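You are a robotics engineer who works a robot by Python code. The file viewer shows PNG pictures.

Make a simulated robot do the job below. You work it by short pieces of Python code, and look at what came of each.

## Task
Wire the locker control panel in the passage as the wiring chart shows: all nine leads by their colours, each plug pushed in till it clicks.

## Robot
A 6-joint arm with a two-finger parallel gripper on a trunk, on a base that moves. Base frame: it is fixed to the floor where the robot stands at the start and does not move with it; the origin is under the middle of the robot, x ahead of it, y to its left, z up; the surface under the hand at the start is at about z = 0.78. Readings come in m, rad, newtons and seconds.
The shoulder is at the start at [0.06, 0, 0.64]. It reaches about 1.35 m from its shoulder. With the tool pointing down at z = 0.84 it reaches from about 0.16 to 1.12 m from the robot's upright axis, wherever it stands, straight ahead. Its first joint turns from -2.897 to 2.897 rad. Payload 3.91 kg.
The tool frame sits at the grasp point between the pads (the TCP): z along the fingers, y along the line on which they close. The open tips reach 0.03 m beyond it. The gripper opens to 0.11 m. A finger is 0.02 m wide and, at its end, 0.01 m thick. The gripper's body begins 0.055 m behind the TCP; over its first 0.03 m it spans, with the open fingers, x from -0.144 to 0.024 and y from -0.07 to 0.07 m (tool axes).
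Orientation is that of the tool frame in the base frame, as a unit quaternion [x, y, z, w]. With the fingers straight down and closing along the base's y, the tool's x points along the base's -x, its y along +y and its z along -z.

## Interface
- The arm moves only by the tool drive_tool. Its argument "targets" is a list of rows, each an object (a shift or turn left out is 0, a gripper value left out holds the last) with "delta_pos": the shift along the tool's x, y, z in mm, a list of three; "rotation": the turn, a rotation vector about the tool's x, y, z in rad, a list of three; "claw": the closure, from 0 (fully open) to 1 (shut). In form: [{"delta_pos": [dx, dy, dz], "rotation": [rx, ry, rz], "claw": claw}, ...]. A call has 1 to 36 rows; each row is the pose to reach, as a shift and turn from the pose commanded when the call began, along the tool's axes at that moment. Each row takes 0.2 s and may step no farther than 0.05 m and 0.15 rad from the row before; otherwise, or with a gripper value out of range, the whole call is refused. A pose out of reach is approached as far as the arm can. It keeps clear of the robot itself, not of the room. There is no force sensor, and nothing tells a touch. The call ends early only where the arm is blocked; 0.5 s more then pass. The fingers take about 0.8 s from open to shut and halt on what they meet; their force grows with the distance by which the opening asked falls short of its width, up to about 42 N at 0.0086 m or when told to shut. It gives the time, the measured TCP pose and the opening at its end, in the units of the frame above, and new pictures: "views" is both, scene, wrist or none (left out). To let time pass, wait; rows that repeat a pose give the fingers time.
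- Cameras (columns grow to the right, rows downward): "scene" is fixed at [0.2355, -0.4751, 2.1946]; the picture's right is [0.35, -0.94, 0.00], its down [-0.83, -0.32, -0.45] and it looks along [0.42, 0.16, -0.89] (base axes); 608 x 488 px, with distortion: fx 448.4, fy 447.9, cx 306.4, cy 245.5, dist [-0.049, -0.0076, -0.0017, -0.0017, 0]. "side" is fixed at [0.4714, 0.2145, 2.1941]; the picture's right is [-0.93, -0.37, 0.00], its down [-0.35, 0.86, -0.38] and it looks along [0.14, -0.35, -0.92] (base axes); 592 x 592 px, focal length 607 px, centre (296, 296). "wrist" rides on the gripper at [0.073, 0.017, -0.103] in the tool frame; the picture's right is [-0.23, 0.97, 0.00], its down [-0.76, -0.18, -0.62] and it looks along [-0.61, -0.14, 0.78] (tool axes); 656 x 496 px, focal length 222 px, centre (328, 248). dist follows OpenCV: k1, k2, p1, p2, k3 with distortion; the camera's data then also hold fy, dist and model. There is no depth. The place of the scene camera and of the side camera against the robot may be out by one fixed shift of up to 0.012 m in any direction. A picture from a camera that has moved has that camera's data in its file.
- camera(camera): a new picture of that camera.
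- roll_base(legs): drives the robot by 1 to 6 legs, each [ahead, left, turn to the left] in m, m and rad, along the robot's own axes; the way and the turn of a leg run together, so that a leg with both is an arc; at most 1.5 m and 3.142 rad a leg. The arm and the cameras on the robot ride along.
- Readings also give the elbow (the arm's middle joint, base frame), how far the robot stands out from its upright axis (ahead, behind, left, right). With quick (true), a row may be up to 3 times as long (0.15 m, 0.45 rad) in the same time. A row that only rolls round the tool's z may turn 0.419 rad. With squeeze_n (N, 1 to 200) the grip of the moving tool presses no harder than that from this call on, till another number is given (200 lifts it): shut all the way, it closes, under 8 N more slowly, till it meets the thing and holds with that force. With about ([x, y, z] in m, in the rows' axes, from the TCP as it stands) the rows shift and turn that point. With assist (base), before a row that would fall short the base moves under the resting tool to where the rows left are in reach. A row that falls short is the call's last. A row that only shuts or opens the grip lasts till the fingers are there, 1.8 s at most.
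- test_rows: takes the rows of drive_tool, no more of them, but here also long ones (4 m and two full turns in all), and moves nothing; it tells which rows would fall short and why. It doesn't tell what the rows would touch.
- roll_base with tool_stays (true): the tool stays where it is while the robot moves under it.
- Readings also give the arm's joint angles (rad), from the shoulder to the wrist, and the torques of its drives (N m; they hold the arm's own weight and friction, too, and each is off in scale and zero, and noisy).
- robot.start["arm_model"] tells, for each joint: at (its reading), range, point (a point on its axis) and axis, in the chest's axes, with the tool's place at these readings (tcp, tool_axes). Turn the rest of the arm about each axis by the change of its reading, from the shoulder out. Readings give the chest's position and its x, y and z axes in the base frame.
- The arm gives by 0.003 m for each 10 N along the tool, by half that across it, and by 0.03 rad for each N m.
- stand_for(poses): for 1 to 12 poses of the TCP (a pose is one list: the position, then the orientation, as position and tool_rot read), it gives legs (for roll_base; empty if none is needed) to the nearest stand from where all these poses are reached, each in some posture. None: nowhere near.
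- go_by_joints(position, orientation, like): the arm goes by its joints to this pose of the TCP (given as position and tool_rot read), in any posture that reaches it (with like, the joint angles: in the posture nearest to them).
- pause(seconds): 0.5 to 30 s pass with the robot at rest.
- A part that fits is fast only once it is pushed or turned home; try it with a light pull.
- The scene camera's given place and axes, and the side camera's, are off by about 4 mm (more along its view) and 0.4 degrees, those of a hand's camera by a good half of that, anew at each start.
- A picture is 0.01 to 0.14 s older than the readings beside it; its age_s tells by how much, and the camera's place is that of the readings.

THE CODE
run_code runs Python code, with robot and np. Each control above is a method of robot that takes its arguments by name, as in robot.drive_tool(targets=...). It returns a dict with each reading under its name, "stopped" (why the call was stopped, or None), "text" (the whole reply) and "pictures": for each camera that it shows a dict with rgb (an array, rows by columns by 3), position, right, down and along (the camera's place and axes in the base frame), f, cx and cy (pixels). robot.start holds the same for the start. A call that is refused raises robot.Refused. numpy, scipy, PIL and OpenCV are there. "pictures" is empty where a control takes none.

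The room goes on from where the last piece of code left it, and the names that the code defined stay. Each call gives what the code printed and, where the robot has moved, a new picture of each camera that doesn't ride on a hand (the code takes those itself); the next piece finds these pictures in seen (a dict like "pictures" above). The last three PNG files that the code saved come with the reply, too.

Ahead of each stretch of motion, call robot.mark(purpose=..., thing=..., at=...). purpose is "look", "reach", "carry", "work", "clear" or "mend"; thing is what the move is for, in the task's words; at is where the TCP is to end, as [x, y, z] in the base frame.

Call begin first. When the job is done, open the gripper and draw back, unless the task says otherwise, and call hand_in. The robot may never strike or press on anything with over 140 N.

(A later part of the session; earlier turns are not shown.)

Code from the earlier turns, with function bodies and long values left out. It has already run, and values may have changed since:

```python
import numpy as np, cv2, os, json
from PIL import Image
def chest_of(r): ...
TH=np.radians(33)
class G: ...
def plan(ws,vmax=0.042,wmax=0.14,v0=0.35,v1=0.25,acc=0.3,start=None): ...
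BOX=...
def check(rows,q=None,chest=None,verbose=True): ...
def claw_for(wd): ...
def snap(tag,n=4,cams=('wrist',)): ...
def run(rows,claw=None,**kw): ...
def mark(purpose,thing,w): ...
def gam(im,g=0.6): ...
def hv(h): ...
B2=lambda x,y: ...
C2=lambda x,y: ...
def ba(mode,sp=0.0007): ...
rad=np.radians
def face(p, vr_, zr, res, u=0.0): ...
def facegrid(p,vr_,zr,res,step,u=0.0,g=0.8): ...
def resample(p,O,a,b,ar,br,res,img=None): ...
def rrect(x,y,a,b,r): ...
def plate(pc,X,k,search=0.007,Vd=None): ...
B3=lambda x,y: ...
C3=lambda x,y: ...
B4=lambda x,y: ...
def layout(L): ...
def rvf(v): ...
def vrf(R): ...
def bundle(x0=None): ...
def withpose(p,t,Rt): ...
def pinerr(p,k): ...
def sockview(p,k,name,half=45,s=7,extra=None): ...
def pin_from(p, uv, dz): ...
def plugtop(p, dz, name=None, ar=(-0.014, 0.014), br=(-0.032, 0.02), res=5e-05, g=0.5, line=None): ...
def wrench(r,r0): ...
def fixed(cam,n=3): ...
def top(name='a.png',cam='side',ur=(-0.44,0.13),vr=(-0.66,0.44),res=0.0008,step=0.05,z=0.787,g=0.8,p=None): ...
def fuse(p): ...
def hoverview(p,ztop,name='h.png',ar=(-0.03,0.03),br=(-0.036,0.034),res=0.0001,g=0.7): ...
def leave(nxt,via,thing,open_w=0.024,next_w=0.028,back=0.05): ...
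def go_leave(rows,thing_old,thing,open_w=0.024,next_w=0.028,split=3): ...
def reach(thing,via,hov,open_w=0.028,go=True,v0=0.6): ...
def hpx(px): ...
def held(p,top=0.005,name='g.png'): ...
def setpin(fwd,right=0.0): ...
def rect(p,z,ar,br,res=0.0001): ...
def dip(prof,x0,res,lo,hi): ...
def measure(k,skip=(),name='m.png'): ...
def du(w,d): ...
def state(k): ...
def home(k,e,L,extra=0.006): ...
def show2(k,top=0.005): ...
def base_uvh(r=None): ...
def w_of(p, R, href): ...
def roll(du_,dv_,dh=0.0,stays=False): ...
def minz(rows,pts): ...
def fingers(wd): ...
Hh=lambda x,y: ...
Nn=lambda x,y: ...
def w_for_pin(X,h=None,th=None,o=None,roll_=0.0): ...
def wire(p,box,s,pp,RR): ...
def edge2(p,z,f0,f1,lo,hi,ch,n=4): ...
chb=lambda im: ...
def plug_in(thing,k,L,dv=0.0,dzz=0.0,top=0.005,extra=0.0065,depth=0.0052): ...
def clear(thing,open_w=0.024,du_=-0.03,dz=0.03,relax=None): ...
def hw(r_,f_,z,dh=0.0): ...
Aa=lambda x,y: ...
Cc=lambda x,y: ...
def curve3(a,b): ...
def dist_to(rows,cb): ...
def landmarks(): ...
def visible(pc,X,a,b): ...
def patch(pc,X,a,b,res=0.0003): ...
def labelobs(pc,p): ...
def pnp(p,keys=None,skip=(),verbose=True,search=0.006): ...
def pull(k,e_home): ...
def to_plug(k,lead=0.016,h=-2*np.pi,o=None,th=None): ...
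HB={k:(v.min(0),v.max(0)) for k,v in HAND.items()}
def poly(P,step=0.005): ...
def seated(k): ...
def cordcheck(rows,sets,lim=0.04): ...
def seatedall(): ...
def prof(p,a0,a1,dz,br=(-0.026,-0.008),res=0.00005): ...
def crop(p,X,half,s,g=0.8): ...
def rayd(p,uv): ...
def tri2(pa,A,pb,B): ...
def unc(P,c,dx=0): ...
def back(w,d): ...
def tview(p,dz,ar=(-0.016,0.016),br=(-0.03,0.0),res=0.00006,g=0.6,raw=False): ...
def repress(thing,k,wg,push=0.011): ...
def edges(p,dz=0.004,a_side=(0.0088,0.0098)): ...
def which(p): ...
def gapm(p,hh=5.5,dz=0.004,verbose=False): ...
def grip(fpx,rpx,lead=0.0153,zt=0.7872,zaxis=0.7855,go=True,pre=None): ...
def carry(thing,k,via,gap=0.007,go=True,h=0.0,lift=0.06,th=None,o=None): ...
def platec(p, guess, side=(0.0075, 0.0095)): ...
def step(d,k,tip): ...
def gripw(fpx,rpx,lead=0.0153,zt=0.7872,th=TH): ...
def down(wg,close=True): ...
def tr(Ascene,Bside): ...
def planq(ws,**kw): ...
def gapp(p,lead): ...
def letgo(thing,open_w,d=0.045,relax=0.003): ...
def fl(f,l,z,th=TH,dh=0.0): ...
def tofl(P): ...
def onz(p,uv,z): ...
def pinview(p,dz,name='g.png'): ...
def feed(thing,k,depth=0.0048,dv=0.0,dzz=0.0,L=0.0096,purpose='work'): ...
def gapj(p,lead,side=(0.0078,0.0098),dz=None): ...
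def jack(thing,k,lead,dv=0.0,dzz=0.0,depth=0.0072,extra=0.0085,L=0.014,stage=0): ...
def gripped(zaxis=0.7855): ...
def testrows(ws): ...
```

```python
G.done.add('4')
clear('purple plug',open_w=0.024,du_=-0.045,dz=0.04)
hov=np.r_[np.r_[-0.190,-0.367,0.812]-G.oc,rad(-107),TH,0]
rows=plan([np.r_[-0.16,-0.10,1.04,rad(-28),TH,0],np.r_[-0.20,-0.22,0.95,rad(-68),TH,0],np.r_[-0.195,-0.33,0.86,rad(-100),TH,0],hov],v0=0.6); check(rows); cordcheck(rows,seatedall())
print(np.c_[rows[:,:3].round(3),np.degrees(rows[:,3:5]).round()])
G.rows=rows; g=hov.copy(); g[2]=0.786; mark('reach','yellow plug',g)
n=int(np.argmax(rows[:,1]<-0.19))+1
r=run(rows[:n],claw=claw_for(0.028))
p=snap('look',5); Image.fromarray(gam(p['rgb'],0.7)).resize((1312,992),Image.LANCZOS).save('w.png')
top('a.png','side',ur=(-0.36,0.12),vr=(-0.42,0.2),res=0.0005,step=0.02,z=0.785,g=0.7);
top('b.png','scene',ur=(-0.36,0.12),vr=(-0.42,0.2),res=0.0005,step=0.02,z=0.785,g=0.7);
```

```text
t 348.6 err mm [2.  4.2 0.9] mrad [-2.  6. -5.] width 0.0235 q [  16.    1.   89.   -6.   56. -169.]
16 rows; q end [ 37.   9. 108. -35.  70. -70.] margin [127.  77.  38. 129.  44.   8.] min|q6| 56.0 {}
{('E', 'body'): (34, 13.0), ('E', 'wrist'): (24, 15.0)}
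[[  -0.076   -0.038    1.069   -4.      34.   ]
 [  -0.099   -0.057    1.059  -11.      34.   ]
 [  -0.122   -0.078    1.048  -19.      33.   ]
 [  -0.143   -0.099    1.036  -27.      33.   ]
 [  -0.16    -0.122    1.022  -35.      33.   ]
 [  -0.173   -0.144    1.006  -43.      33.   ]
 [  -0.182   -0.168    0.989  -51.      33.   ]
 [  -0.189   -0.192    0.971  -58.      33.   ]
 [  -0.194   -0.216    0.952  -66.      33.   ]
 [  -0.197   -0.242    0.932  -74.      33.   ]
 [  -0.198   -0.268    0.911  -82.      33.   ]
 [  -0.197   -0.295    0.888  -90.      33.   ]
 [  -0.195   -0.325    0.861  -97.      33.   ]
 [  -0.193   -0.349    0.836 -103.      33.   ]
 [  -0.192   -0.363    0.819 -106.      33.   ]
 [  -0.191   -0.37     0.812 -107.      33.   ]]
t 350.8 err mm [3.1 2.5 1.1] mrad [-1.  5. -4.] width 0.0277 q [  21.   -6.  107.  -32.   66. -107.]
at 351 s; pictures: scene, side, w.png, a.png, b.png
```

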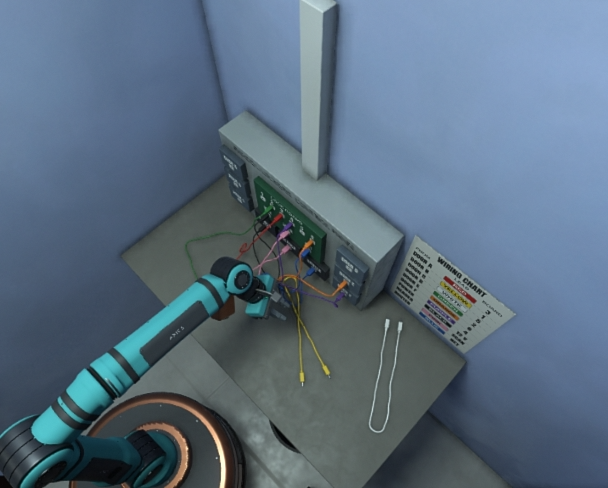

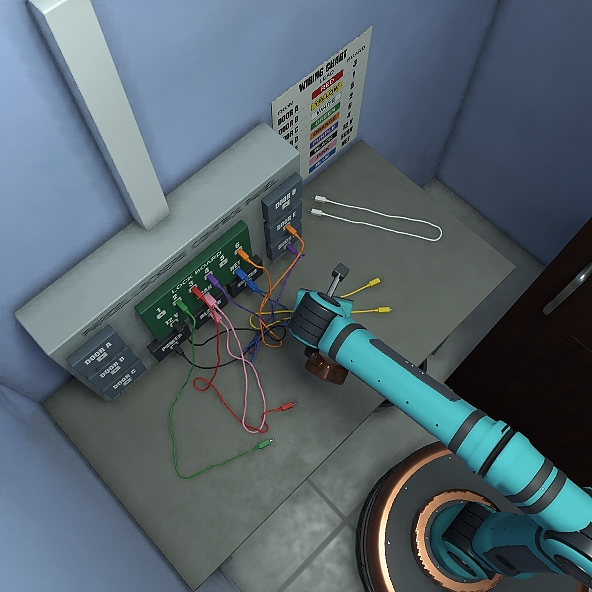

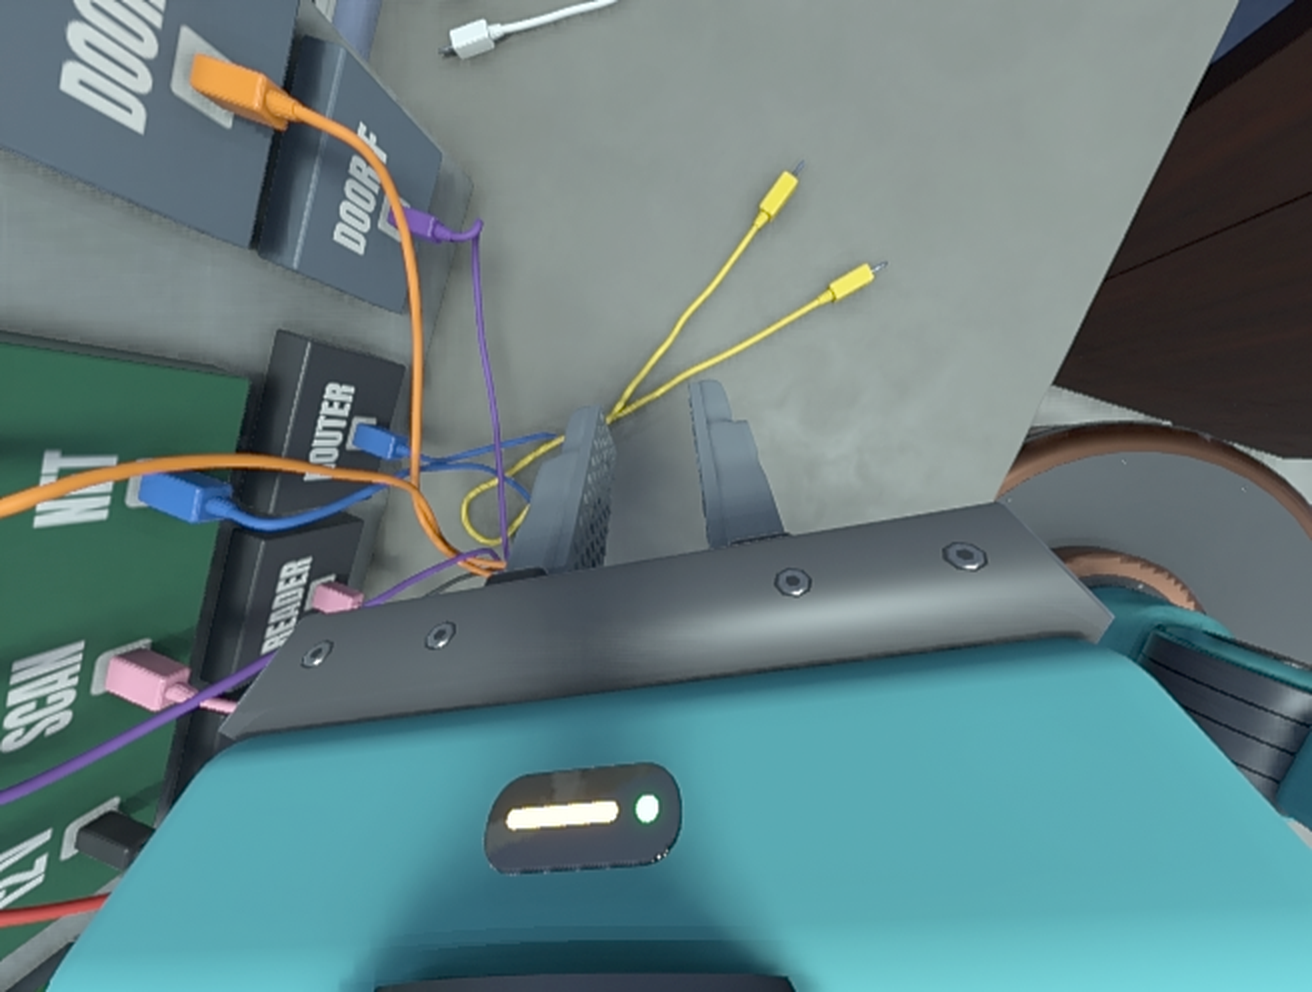

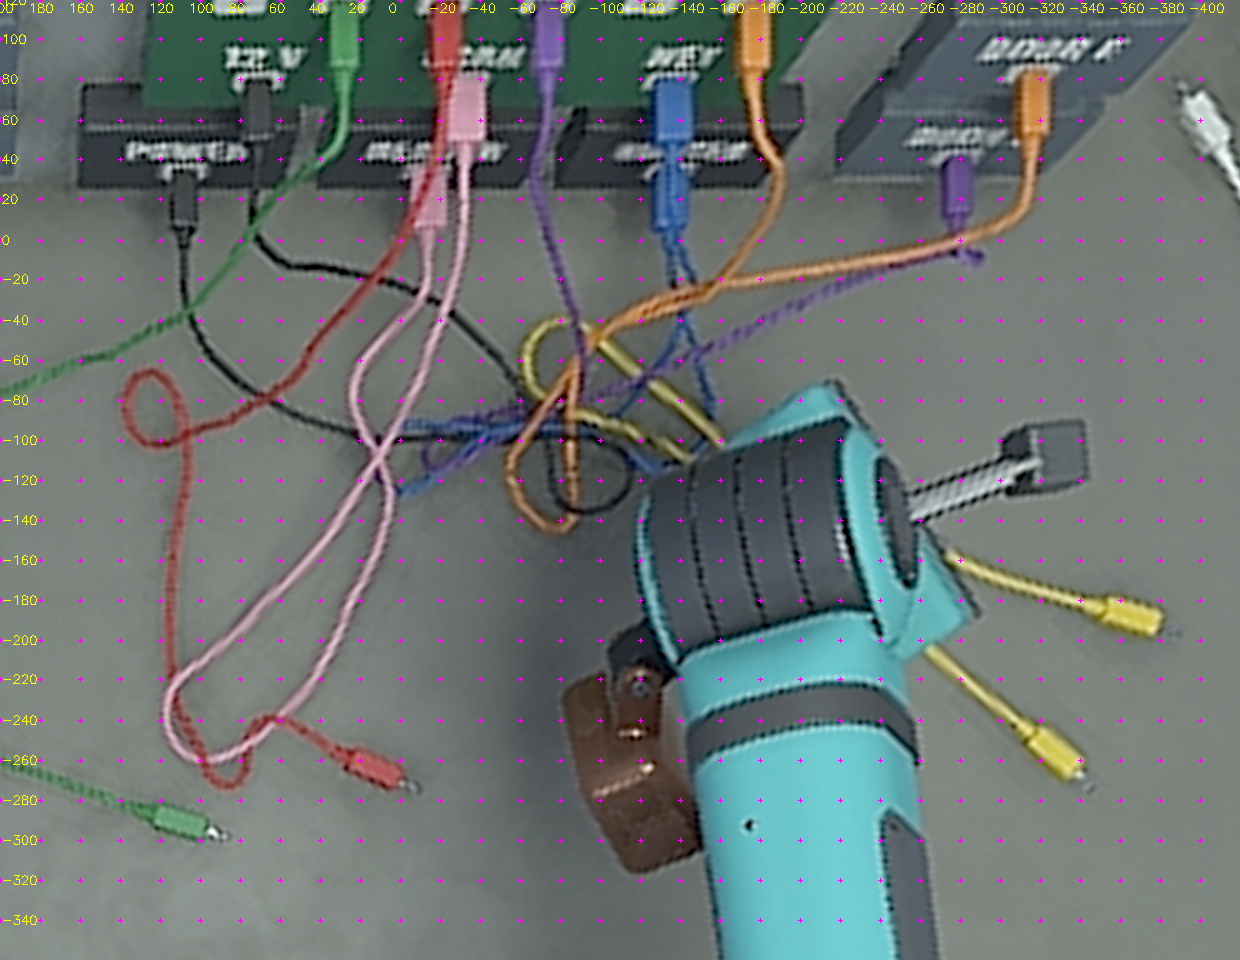

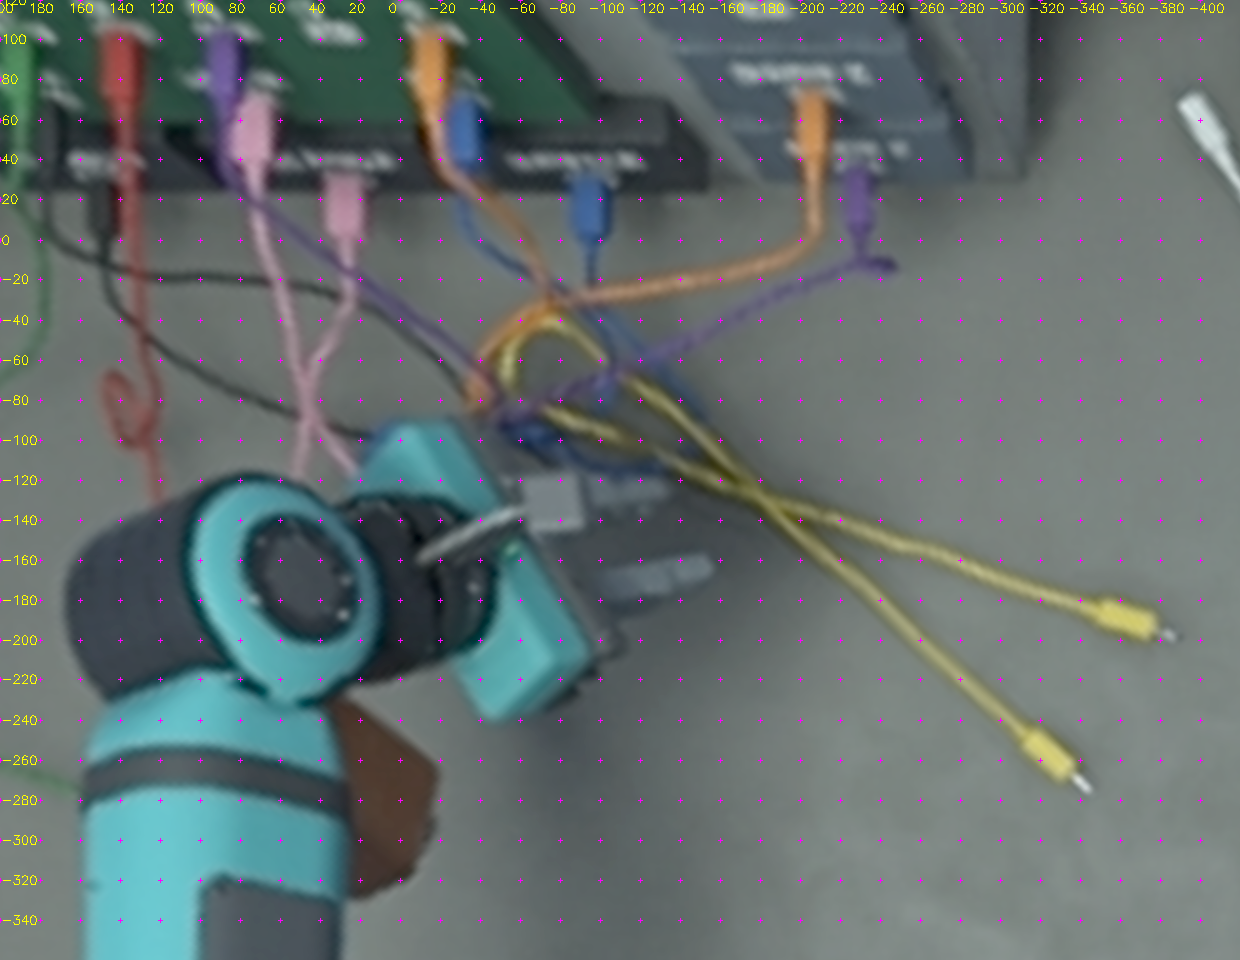

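```python
r=run(G.rows[n:]); G.vh=snap('hover',6); hoverview(G.vh,0.791,name='h.png');
```

```text
t 352.8 err mm [-2.   0.5  2.3] mrad [  1.   8. -10.] width 0.0277 q [ 37.   9. 108. -35.  71. -70.]
at 353 s; pictures: scene, side, h.png
```

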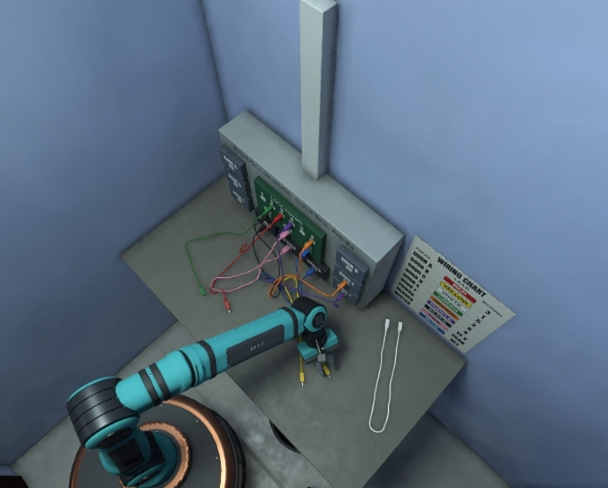

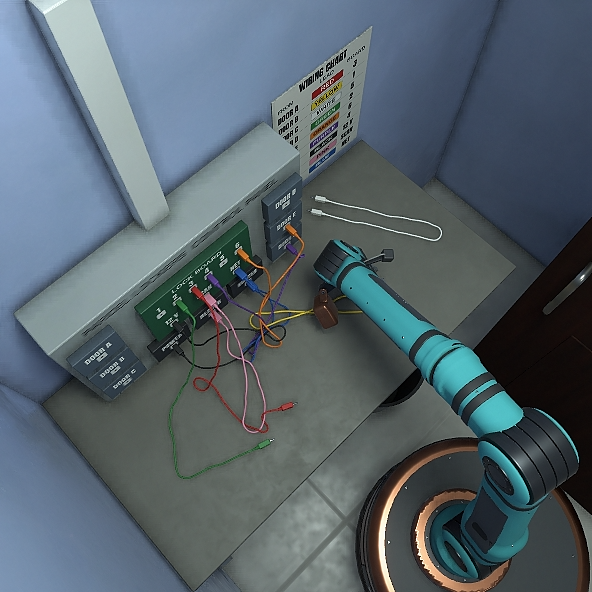

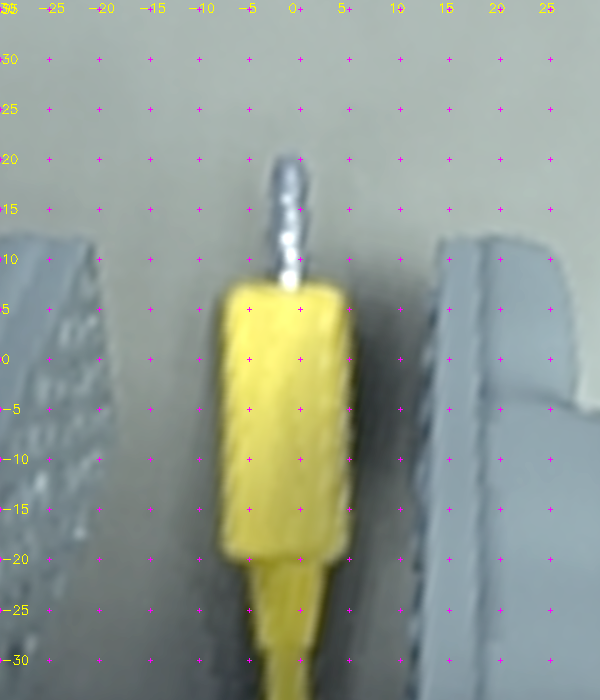

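```python
wg=gripw((283,285),(279,560),lead=0.0153,zt=0.7868); cordcheck([wg,wg],seatedall()); down(wg); gripped();
```

```text
plug [-0.1926 -0.3761  0.791 ] heading -107.8 len 27.5
{('E', 'wrist'): (11, 0.0)}
4 rows; q end [ 36.  10. 109. -35.  69. -68.] margin [127.  93.  38. 129.  45. 102.] min|q6| 69.0 {('copper', 'table'): 18}
t 354.4 err mm [-1.   2.8  1.4] mrad [ 2.  7. -3.] width 0.0107 q [ 36.  10. 109. -35.  69. -68.]
dz -2.87 cam/read z 2.5 1.4
at 354 s; pictures: scene, side, g.png
```

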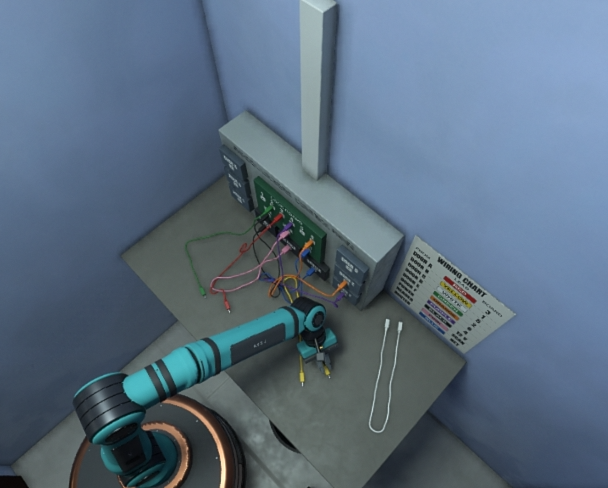

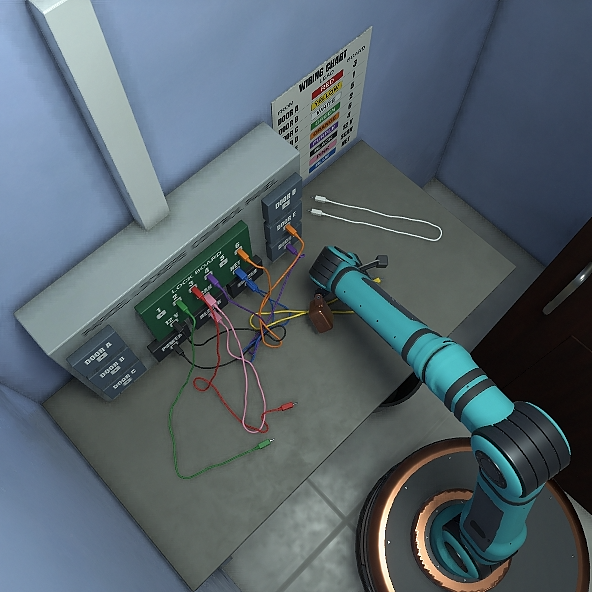

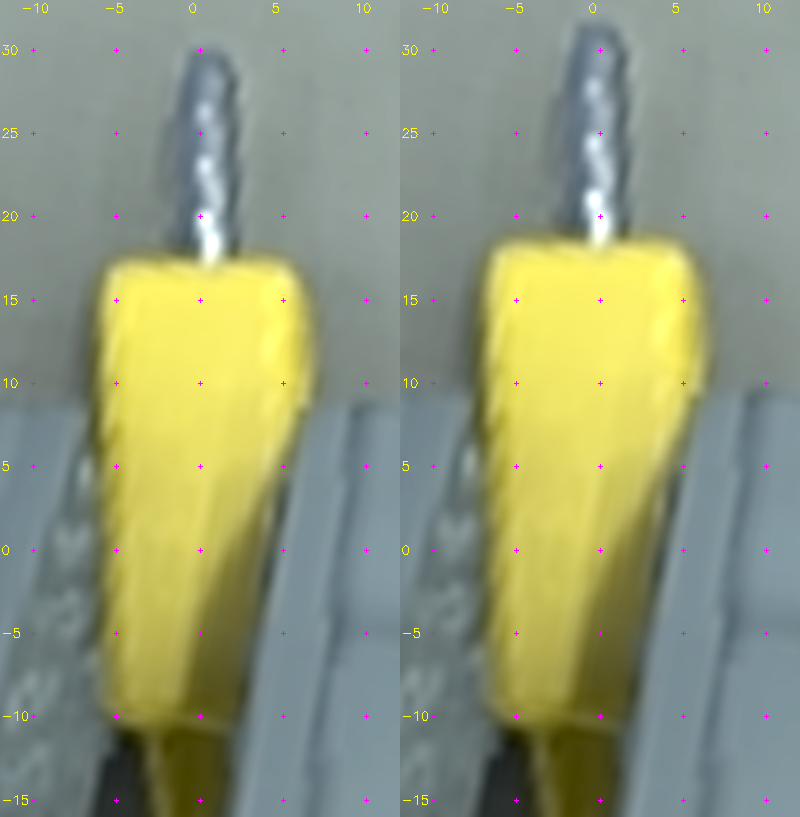

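```python
setpin(31.6,0.0); G.lead=17.3
via=[np.r_[-0.31,-0.465,0.90,rad(-104),TH,0],np.r_[-0.385,-0.27,0.97,rad(-68),TH,0],np.r_[-0.29,-0.01,1.025,rad(-28),TH,0]]
rows=carry('yellow plug','1',via,go=False,h=0.006,th=TH+0.018,o=np.array([0.002,0.0022,0.0]),lift=0.035)
qs,_,_=check(rows,verbose=False)
print(np.c_[rows[:,:3].round(3),np.degrees(rows[:,3:5]).round(),np.degrees(qs).round()])
```

```text
25 rows; q end [   6.    6.   88.  -13.   54. -157.] margin [119.  61.  26. 129.  44.  15.] min|q6| 54.0 {('copper', 'table'): 32}
{('E', 'wrist'): (16, 0.0)}
[[  -0.19    -0.366    0.8   -108.      33.      36.      10.     109.     -35.      70.     -69.   ]
 [  -0.202   -0.375    0.821 -107.      33.      37.       8.     109.     -35.      71.     -71.   ]
 [  -0.225   -0.394    0.844 -107.      33.      40.       5.     109.     -35.      71.     -74.   ]
 [  -0.253   -0.417    0.863 -106.      33.      42.       3.     110.     -35.      70.     -78.   ]
 [  -0.284   -0.431    0.885 -103.      33.      45.      -1.     112.     -35.      69.     -84.   ]
 [  -0.315   -0.421    0.907  -98.      33.      45.      -6.     114.     -35.      68.     -90.   ]
 [  -0.336   -0.392    0.925  -91.      33.      43.     -11.     117.     -34.      67.     -95.   ]
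 [  -0.351   -0.357    0.939  -84.      33.      40.     -15.     119.     -34.      67.    -100.   ]
 [  -0.361   -0.319    0.951  -77.      33.      36.     -18.     120.     -33.      67.    -104.   ]
 [  -0.364   -0.28     0.963  -70.      33.      31.     -21.     121.     -32.      68.    -107.   ]
 [  -0.362   -0.239    0.974  -64.      33.      26.     -22.     121.     -31.      68.    -109.   ]
 [  -0.355   -0.199    0.984  -57.      33.      21.     -23.     120.     -31.      69.    -111.   ]
 [  -0.344   -0.158    0.994  -51.      33.      16.     -22.     119.     -30.      69.    -113.   ]
 [  -0.329   -0.119    1.002  -45.      33.      12.     -21.     117.     -30.      68.    -115.   ]
 [  -0.311   -0.081    1.01   -39.      33.       8.     -20.     115.     -29.      67.    -117.   ]
 [  -0.288   -0.045    1.017  -32.      33.       5.     -18.     113.     -28.      66.    -120.   ]
 [  -0.261   -0.013    1.023  -26.      33.       4.     -15.     110.     -27.      64.    -125.   ]
 [  -0.23     0.016    1.029  -21.      33.       3.     -12.     107.     -25.      61.    -130.   ]
 [  -0.194    0.04     1.033  -15.      33.       3.      -9.     104.     -23.      59.    -135.   ]
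 [  -0.157    0.059    1.036  -10.      34.       3.      -5.     101.     -20.      57.    -141.   ]
 [  -0.119    0.076    1.038   -6.      34.       4.      -2.      97.     -18.      56.    -147.   ]
 [  -0.081    0.091    1.039   -2.      34.       5.       2.      93.     -15.      55.    -152.   ]
 [  -0.054    0.098    1.04    -0.      34.       5.       4.      90.     -14.      54.    -155.   ]
 [  -0.038    0.1      1.039    0.      34.       6.       6.      88.     -13.      54.    -156.   ]
 [  -0.033    0.101    1.039    0.      34.       6.       6.      88.     -13.      54.    -157.   ]]
at 354 s; pictures: none, as the robot has not moved
```

```python
via=[np.r_[-0.33,-0.55,0.89,rad(-106),TH,0],np.r_[-0.40,-0.29,0.97,rad(-68),TH,0],np.r_[-0.29,-0.01,1.025,rad(-28),TH,0]]
rows=carry('yellow plug','1',via,go=False,h=0.006,th=TH+0.018,o=np.array([0.002,0.0022,0.0]),lift=0.035); print(list(BOX))
print(rows[:12,:3].round(3))
G.rows=rows; n=int(np.argmax((rows[:,1]>-0.2)))+1
mark('carry','yellow plug',rows[-1]); r=run(rows[:n])
top('a.png','side',ur=(-0.42,0.12),vr=(-0.5,0.2),res=0.0006,step=0.05,z=0.785,g=0.7);
top('b.png','scene',ur=(-0.42,0.12),vr=(-0.5,0.2),res=0.0006,step=0.05,z=0.785,g=0.7);
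p=snap('cord',4); Image.fromarray(gam(p['rgb'],0.7)).resize((1312,992),Image.LANCZOS).save('w.png')
```

```text
28 rows; q end [   6.    6.   88.  -13.   54. -157.] margin [112.  60.  26. 128.  45.  15.] min|q6| 54.0 {('copper', 'table'): 32}
{('E', 'wrist'): (17, 0.0)}
['panel', 'table', 'wall', 'left', 'cab', 'duct']
[[-0.191 -0.367  0.8  ]
 [-0.202 -0.382  0.817]
 [-0.222 -0.408  0.834]
 [-0.245 -0.438  0.848]
 [-0.269 -0.469  0.861]
 [-0.297 -0.492  0.876]
 [-0.329 -0.49   0.897]
 [-0.35  -0.462  0.915]
 [-0.363 -0.426  0.928]
 [-0.372 -0.389  0.939]
 [-0.377 -0.35   0.951]
 [-0.379 -0.31   0.961]]
t 358.6 err mm [0.2 3.8 0. ] mrad [ -5.   1. -10.] width 0.0107 q [  20.  -24.  120.  -30.   69. -113.]
at 359 s; pictures: scene, side, a.png, b.png, w.png
```

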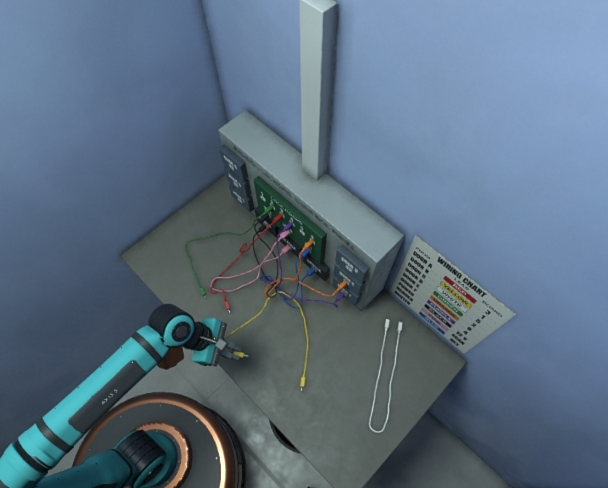

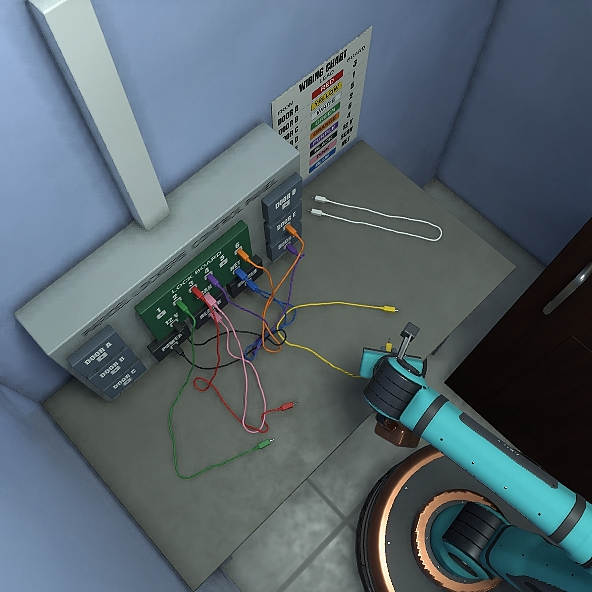

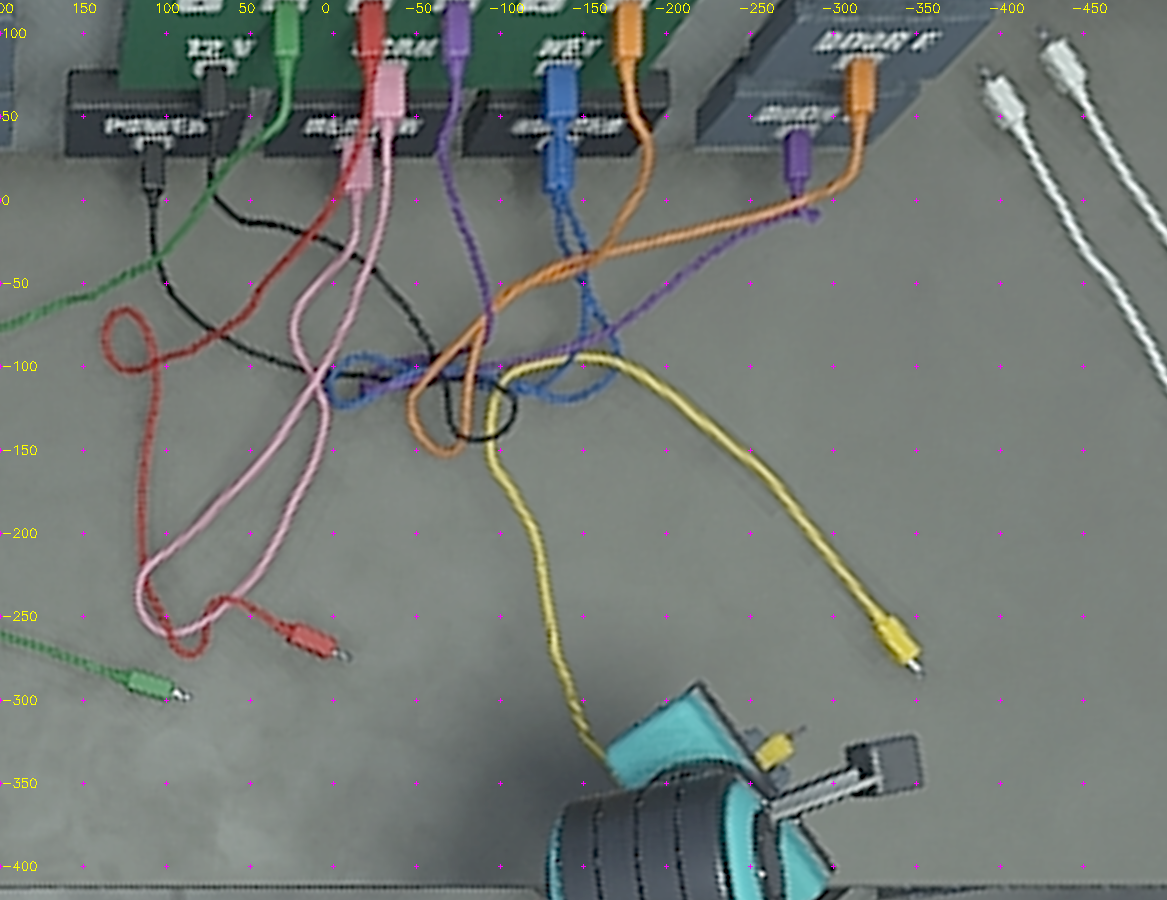

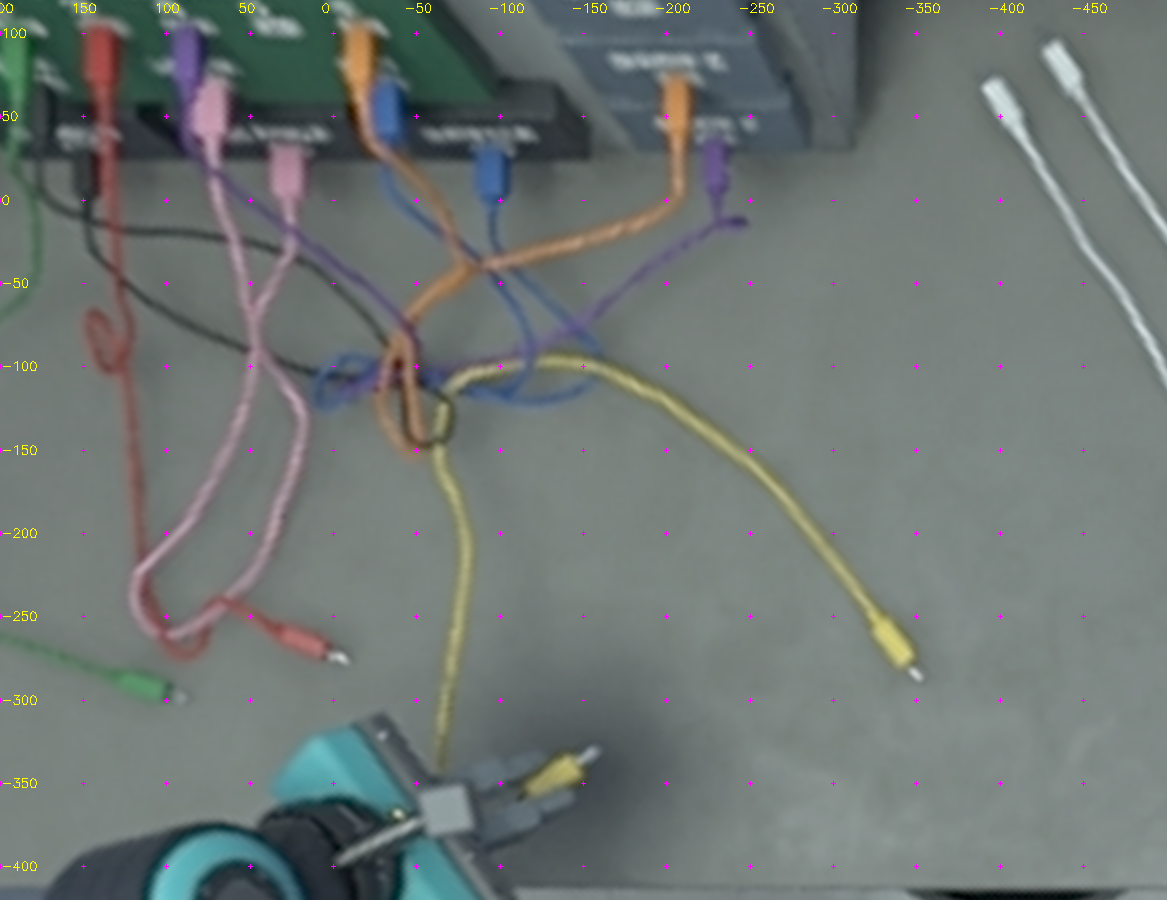

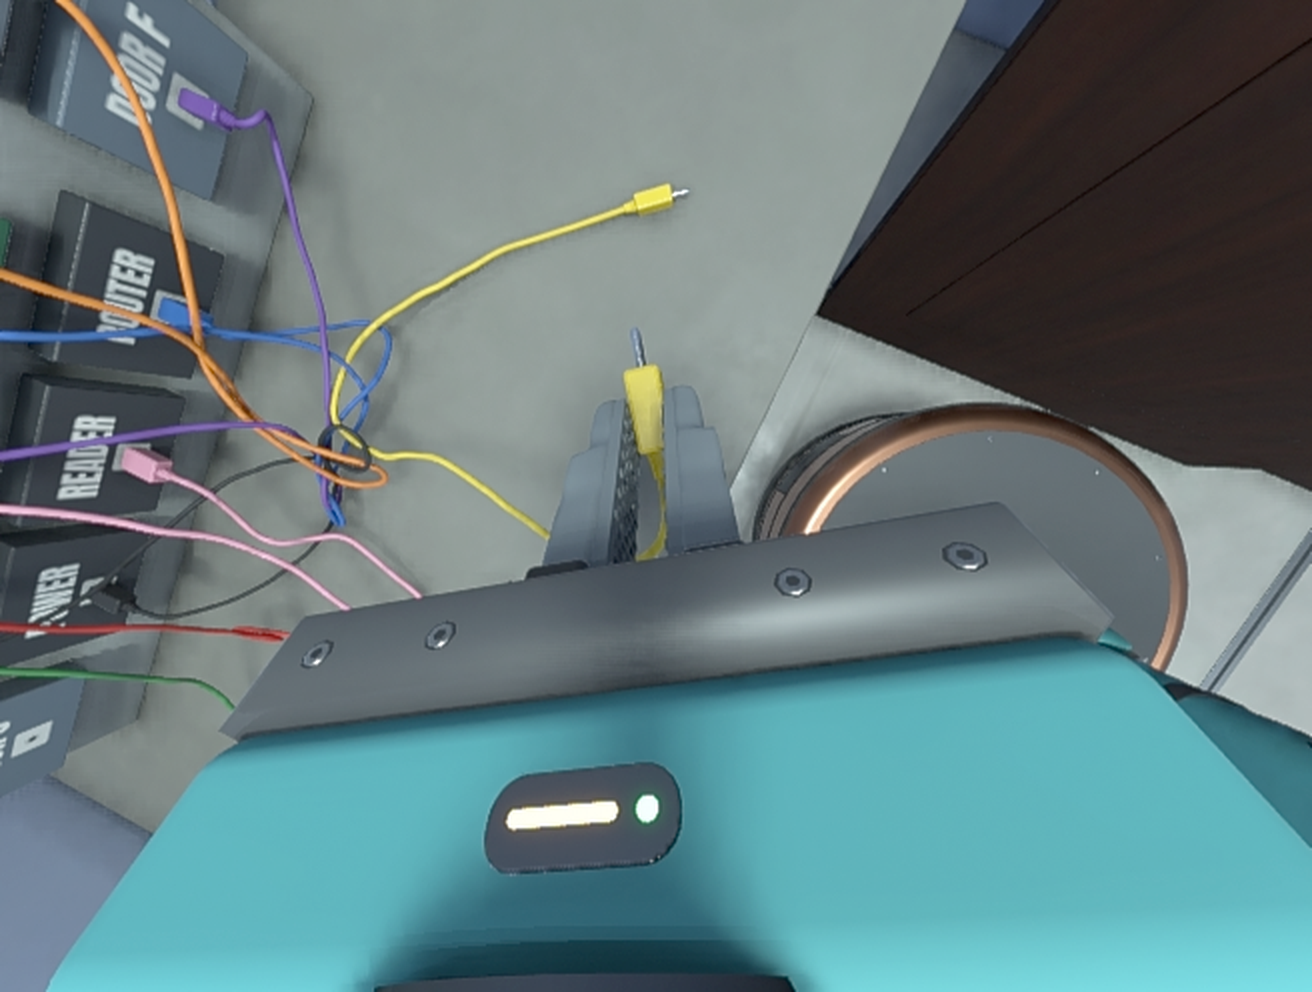

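```python
we=G.rows[-1]; w1=we+[-0.045,0,0.003,0,0,0]
rows=plan([np.r_[-0.375,-0.03,1.015,rad(-35),TH,0],np.r_[-0.24,0.095,1.04,rad(-12),TH,0],w1,we],v0=0.5,v1=0.12,acc=0.28); check(rows); cordcheck(rows,seatedall(),0.03)
r=run(rows); measure('1')
top('a.png','side',ur=(-0.42,0.12),vr=(-0.5,0.3),res=0.0006,step=0.05,z=0.785,g=0.7);
top('b.png','scene',ur=(-0.42,0.12),vr=(-0.5,0.3),res=0.0006,step=0.05,z=0.785,g=0.7);
```

```text
15 rows; q end [   6.    7.   87.  -13.   54. -157.] margin [147.  60.  27. 134.  45.  15.] min|q6| 54.0 {}
{}
t 362.0 err mm [2.8 0.1 2. ] mrad [ 2.  3. -1.] width 0.0107 q [   6.    6.   87.  -12.   55. -157.]
pnp ['A', 'B', '1', '5'] ['Br', '1t', '3t'] max res 1.3 sd [0.04 0.09 0.06] true-cmd [4.  0.6 1.5] [-0.1  5.7 -2.1]
pin - socket (u,v,z) mm [-5.16 -1.47  1.23] tool turn mrad [ -0.1 -12.3   3.9]
face at 36.76
at 362 s; pictures: scene, side, m.png, a.png, b.png
```

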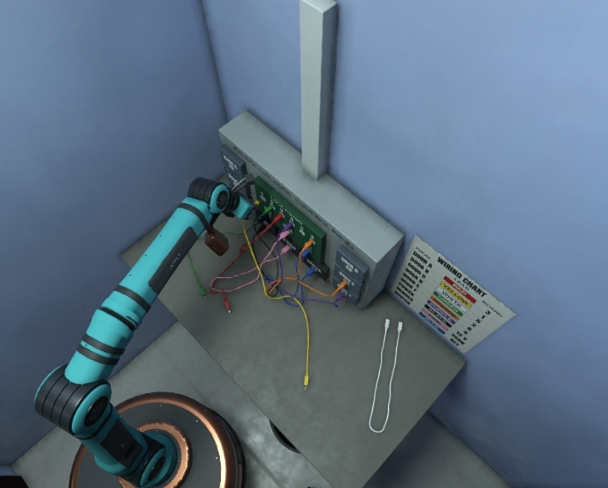

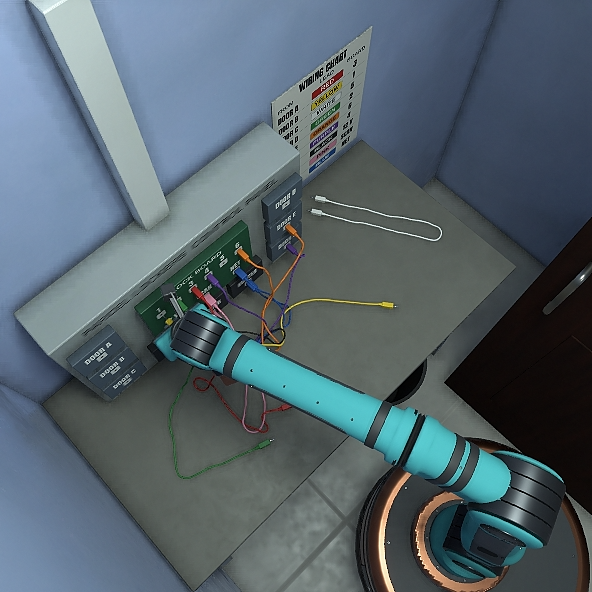

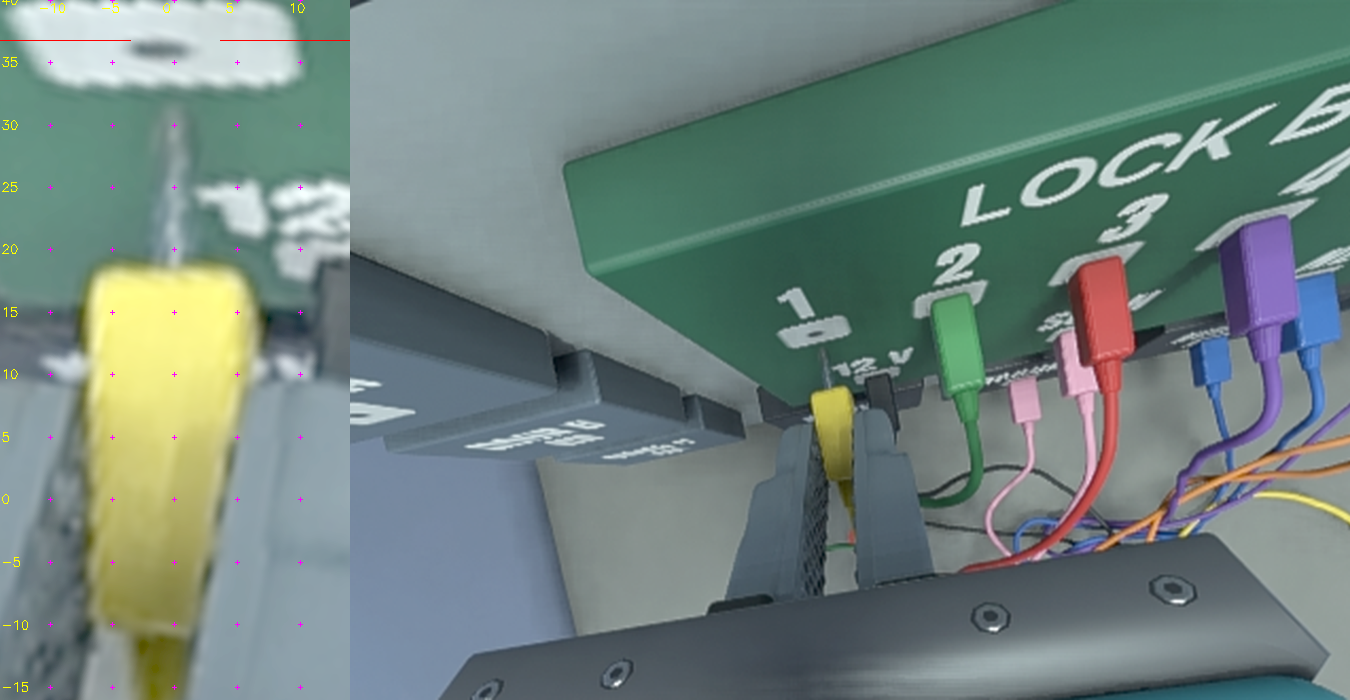

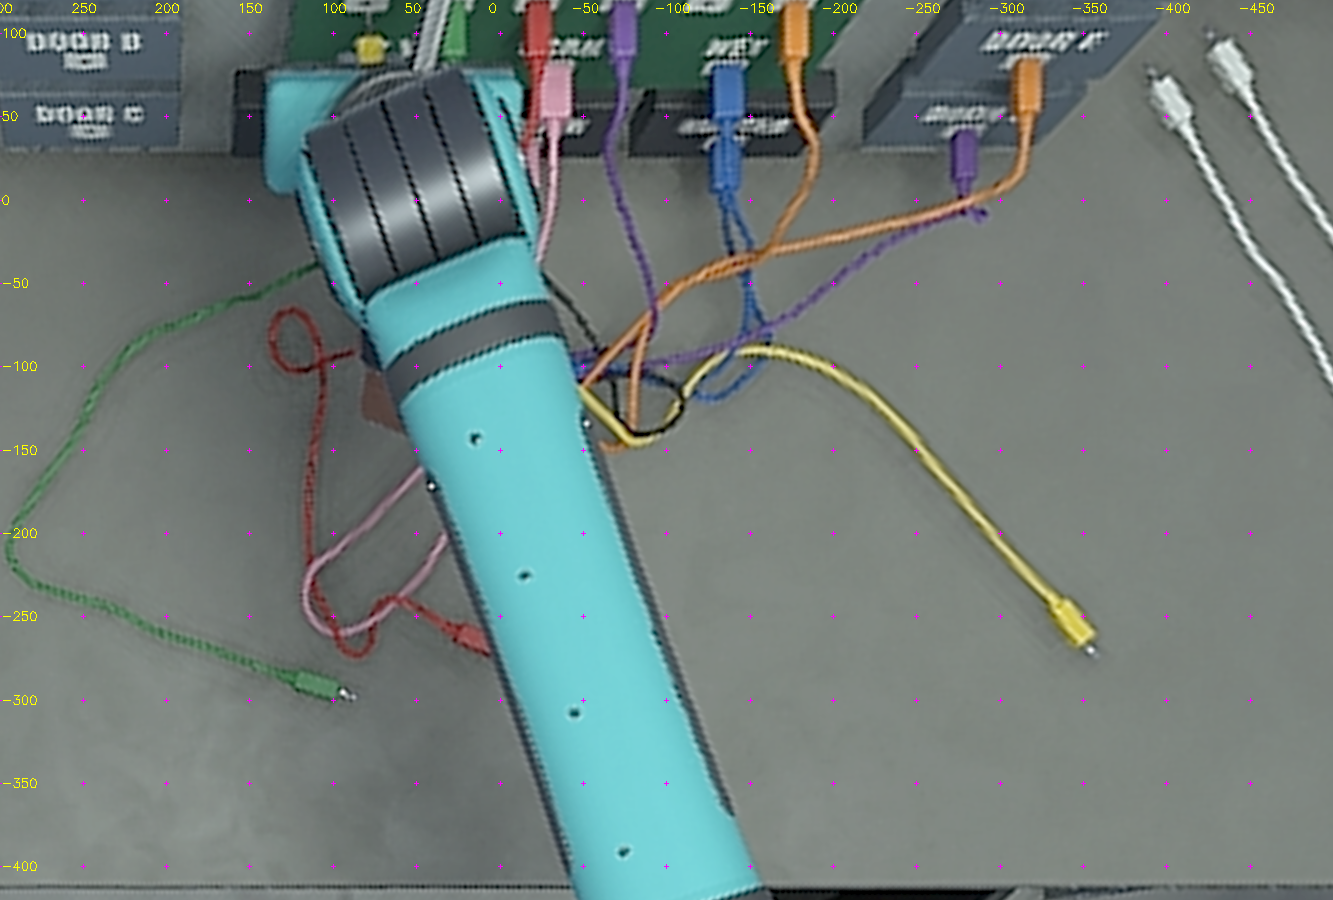

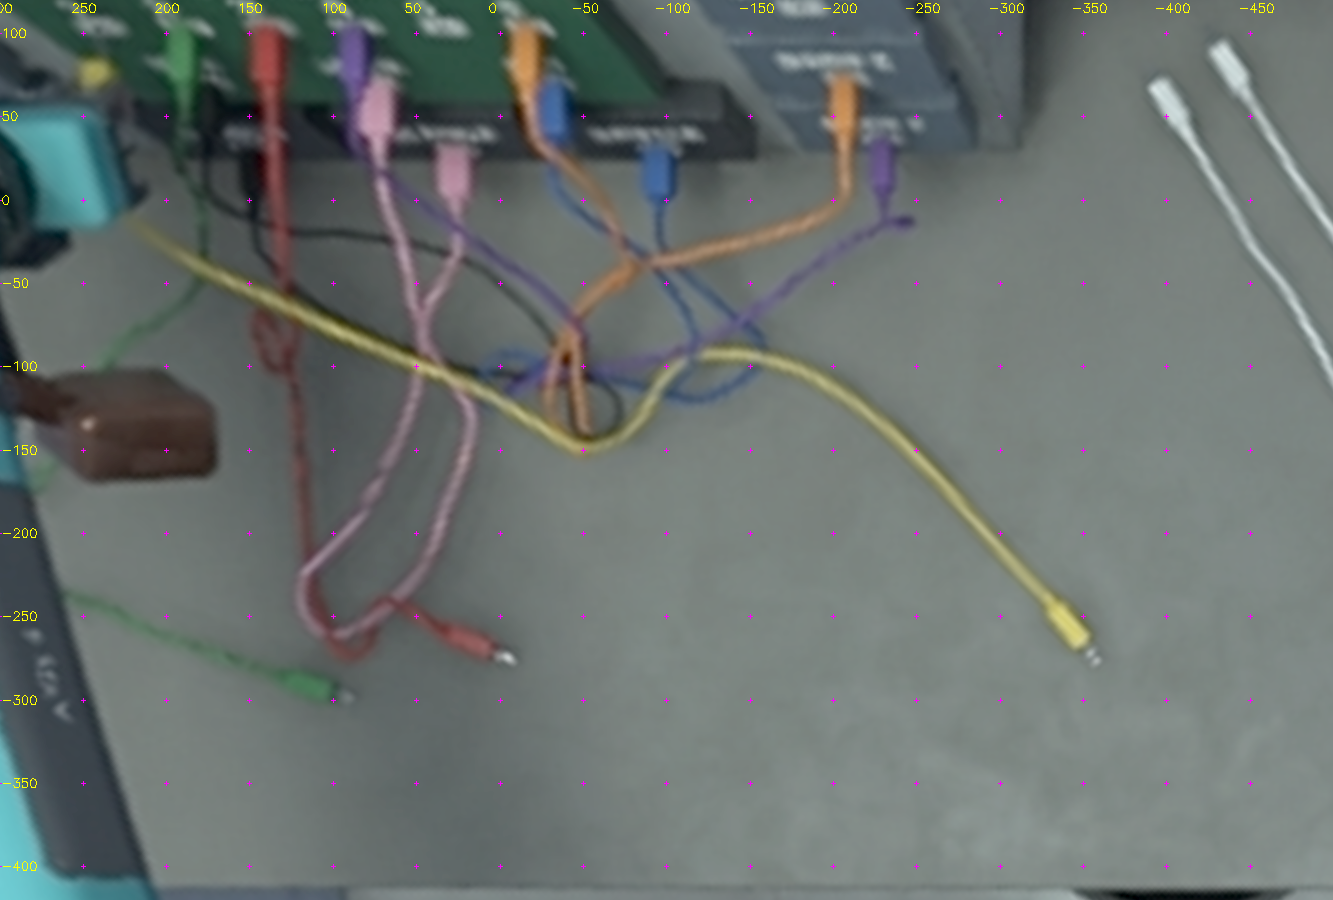

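```python
ok=jack('yellow plug','1',17.3,dv=-0.00015)
```

```text
t 363.4 err mm [ 3.8  1.5 -0.1] mrad [ 1.  0. -8.] width 0.0107 q [   6.    8.   86.  -13.   55. -156.]
pin - socket (u,v,z) mm [ 6.62  0.01 -0.82] tool turn mrad [  0.2 -13.2  -2.1]
   force [-2.1 -4.   2.5] ['A']
t 364.7 err mm [-4.6  2.8  0.5] mrad [ -8.  24. -12.] width 0.0107 q [   6.    9.   84.  -13.   56. -157.]
pin - socket (u,v,z) mm [14.1   0.03 -0.66] tool turn mrad [-7.   6.7 -4.8]
   force [-22.3  -5.7  -3.5] ['A']
   gap 0.39 17.19 14.73 18.4 3.59
t 365.4 err mm [4.5 2.1 0.2] mrad [ -4.   3. -10.] width 0.0107 q [   6.    8.   85.  -13.   55. -157.]
pin - socket (u,v,z) mm [14.16 -0.12 -0.67] tool turn mrad [ -1.4 -11.6  -3. ]
   force [ 1.6 -3.2  1.3] ['A']
   gap 0.34 17.3 14.59 18.46 3.95
holds
at 365 s; pictures: scene, side, m.png
```

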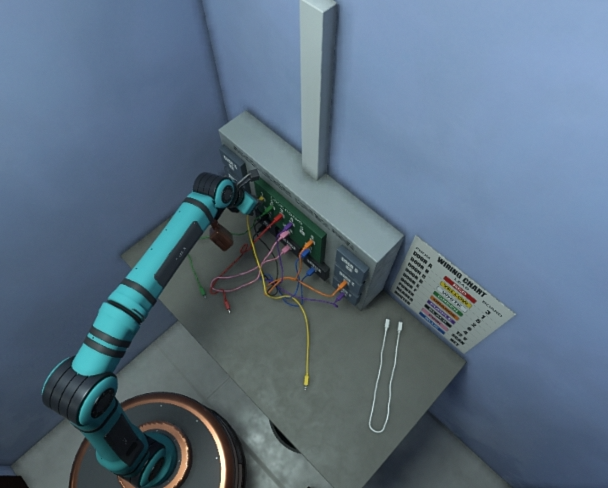

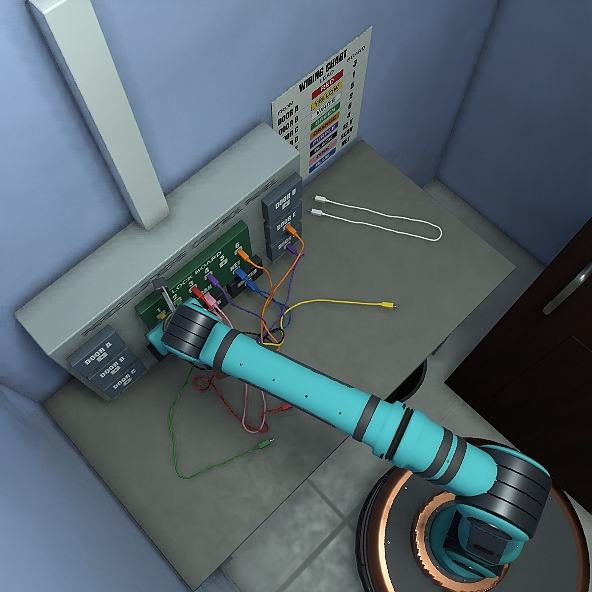

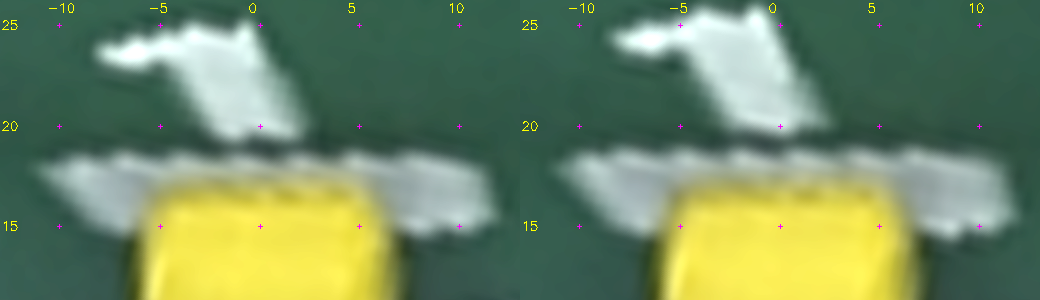

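```python
G.done.add('1')
print([ (k,globals()[k]) for k in ('P1','P2','P3','P4') if k in globals()], base_uvh())
print(HB)
ch0=chest_of(G.r); print(ch0)
```

```text
[] (np.float64(-0.8461211431860515), np.float64(-0.14021284452717633), np.float64(0.43638497770493656))
{'copper': (array([-0.144, -0.005, -0.14 ]), array([-0.095,  0.085, -0.078])), 'body': (array([-0.026, -0.06 , -0.12 ]), array([ 0.024,  0.06 , -0.055])), 'cam': (array([ 0.0597,  0.0001, -0.1322]), array([ 0.1027,  0.0377, -0.0949])), 'wrist': (array([-0.045, -0.045, -0.25 ]), array([ 0.045,  0.045, -0.13 ]))}
(array([0.0797, 0.0337, 0.6403]), array([[ 0.9999, -0.0143,  0.0032],
       [ 0.0143,  0.9999, -0.0004],
       [-0.0032,  0.0005,  1.    ]]))
at 365 s; pictures: none, as the robot has not moved
```

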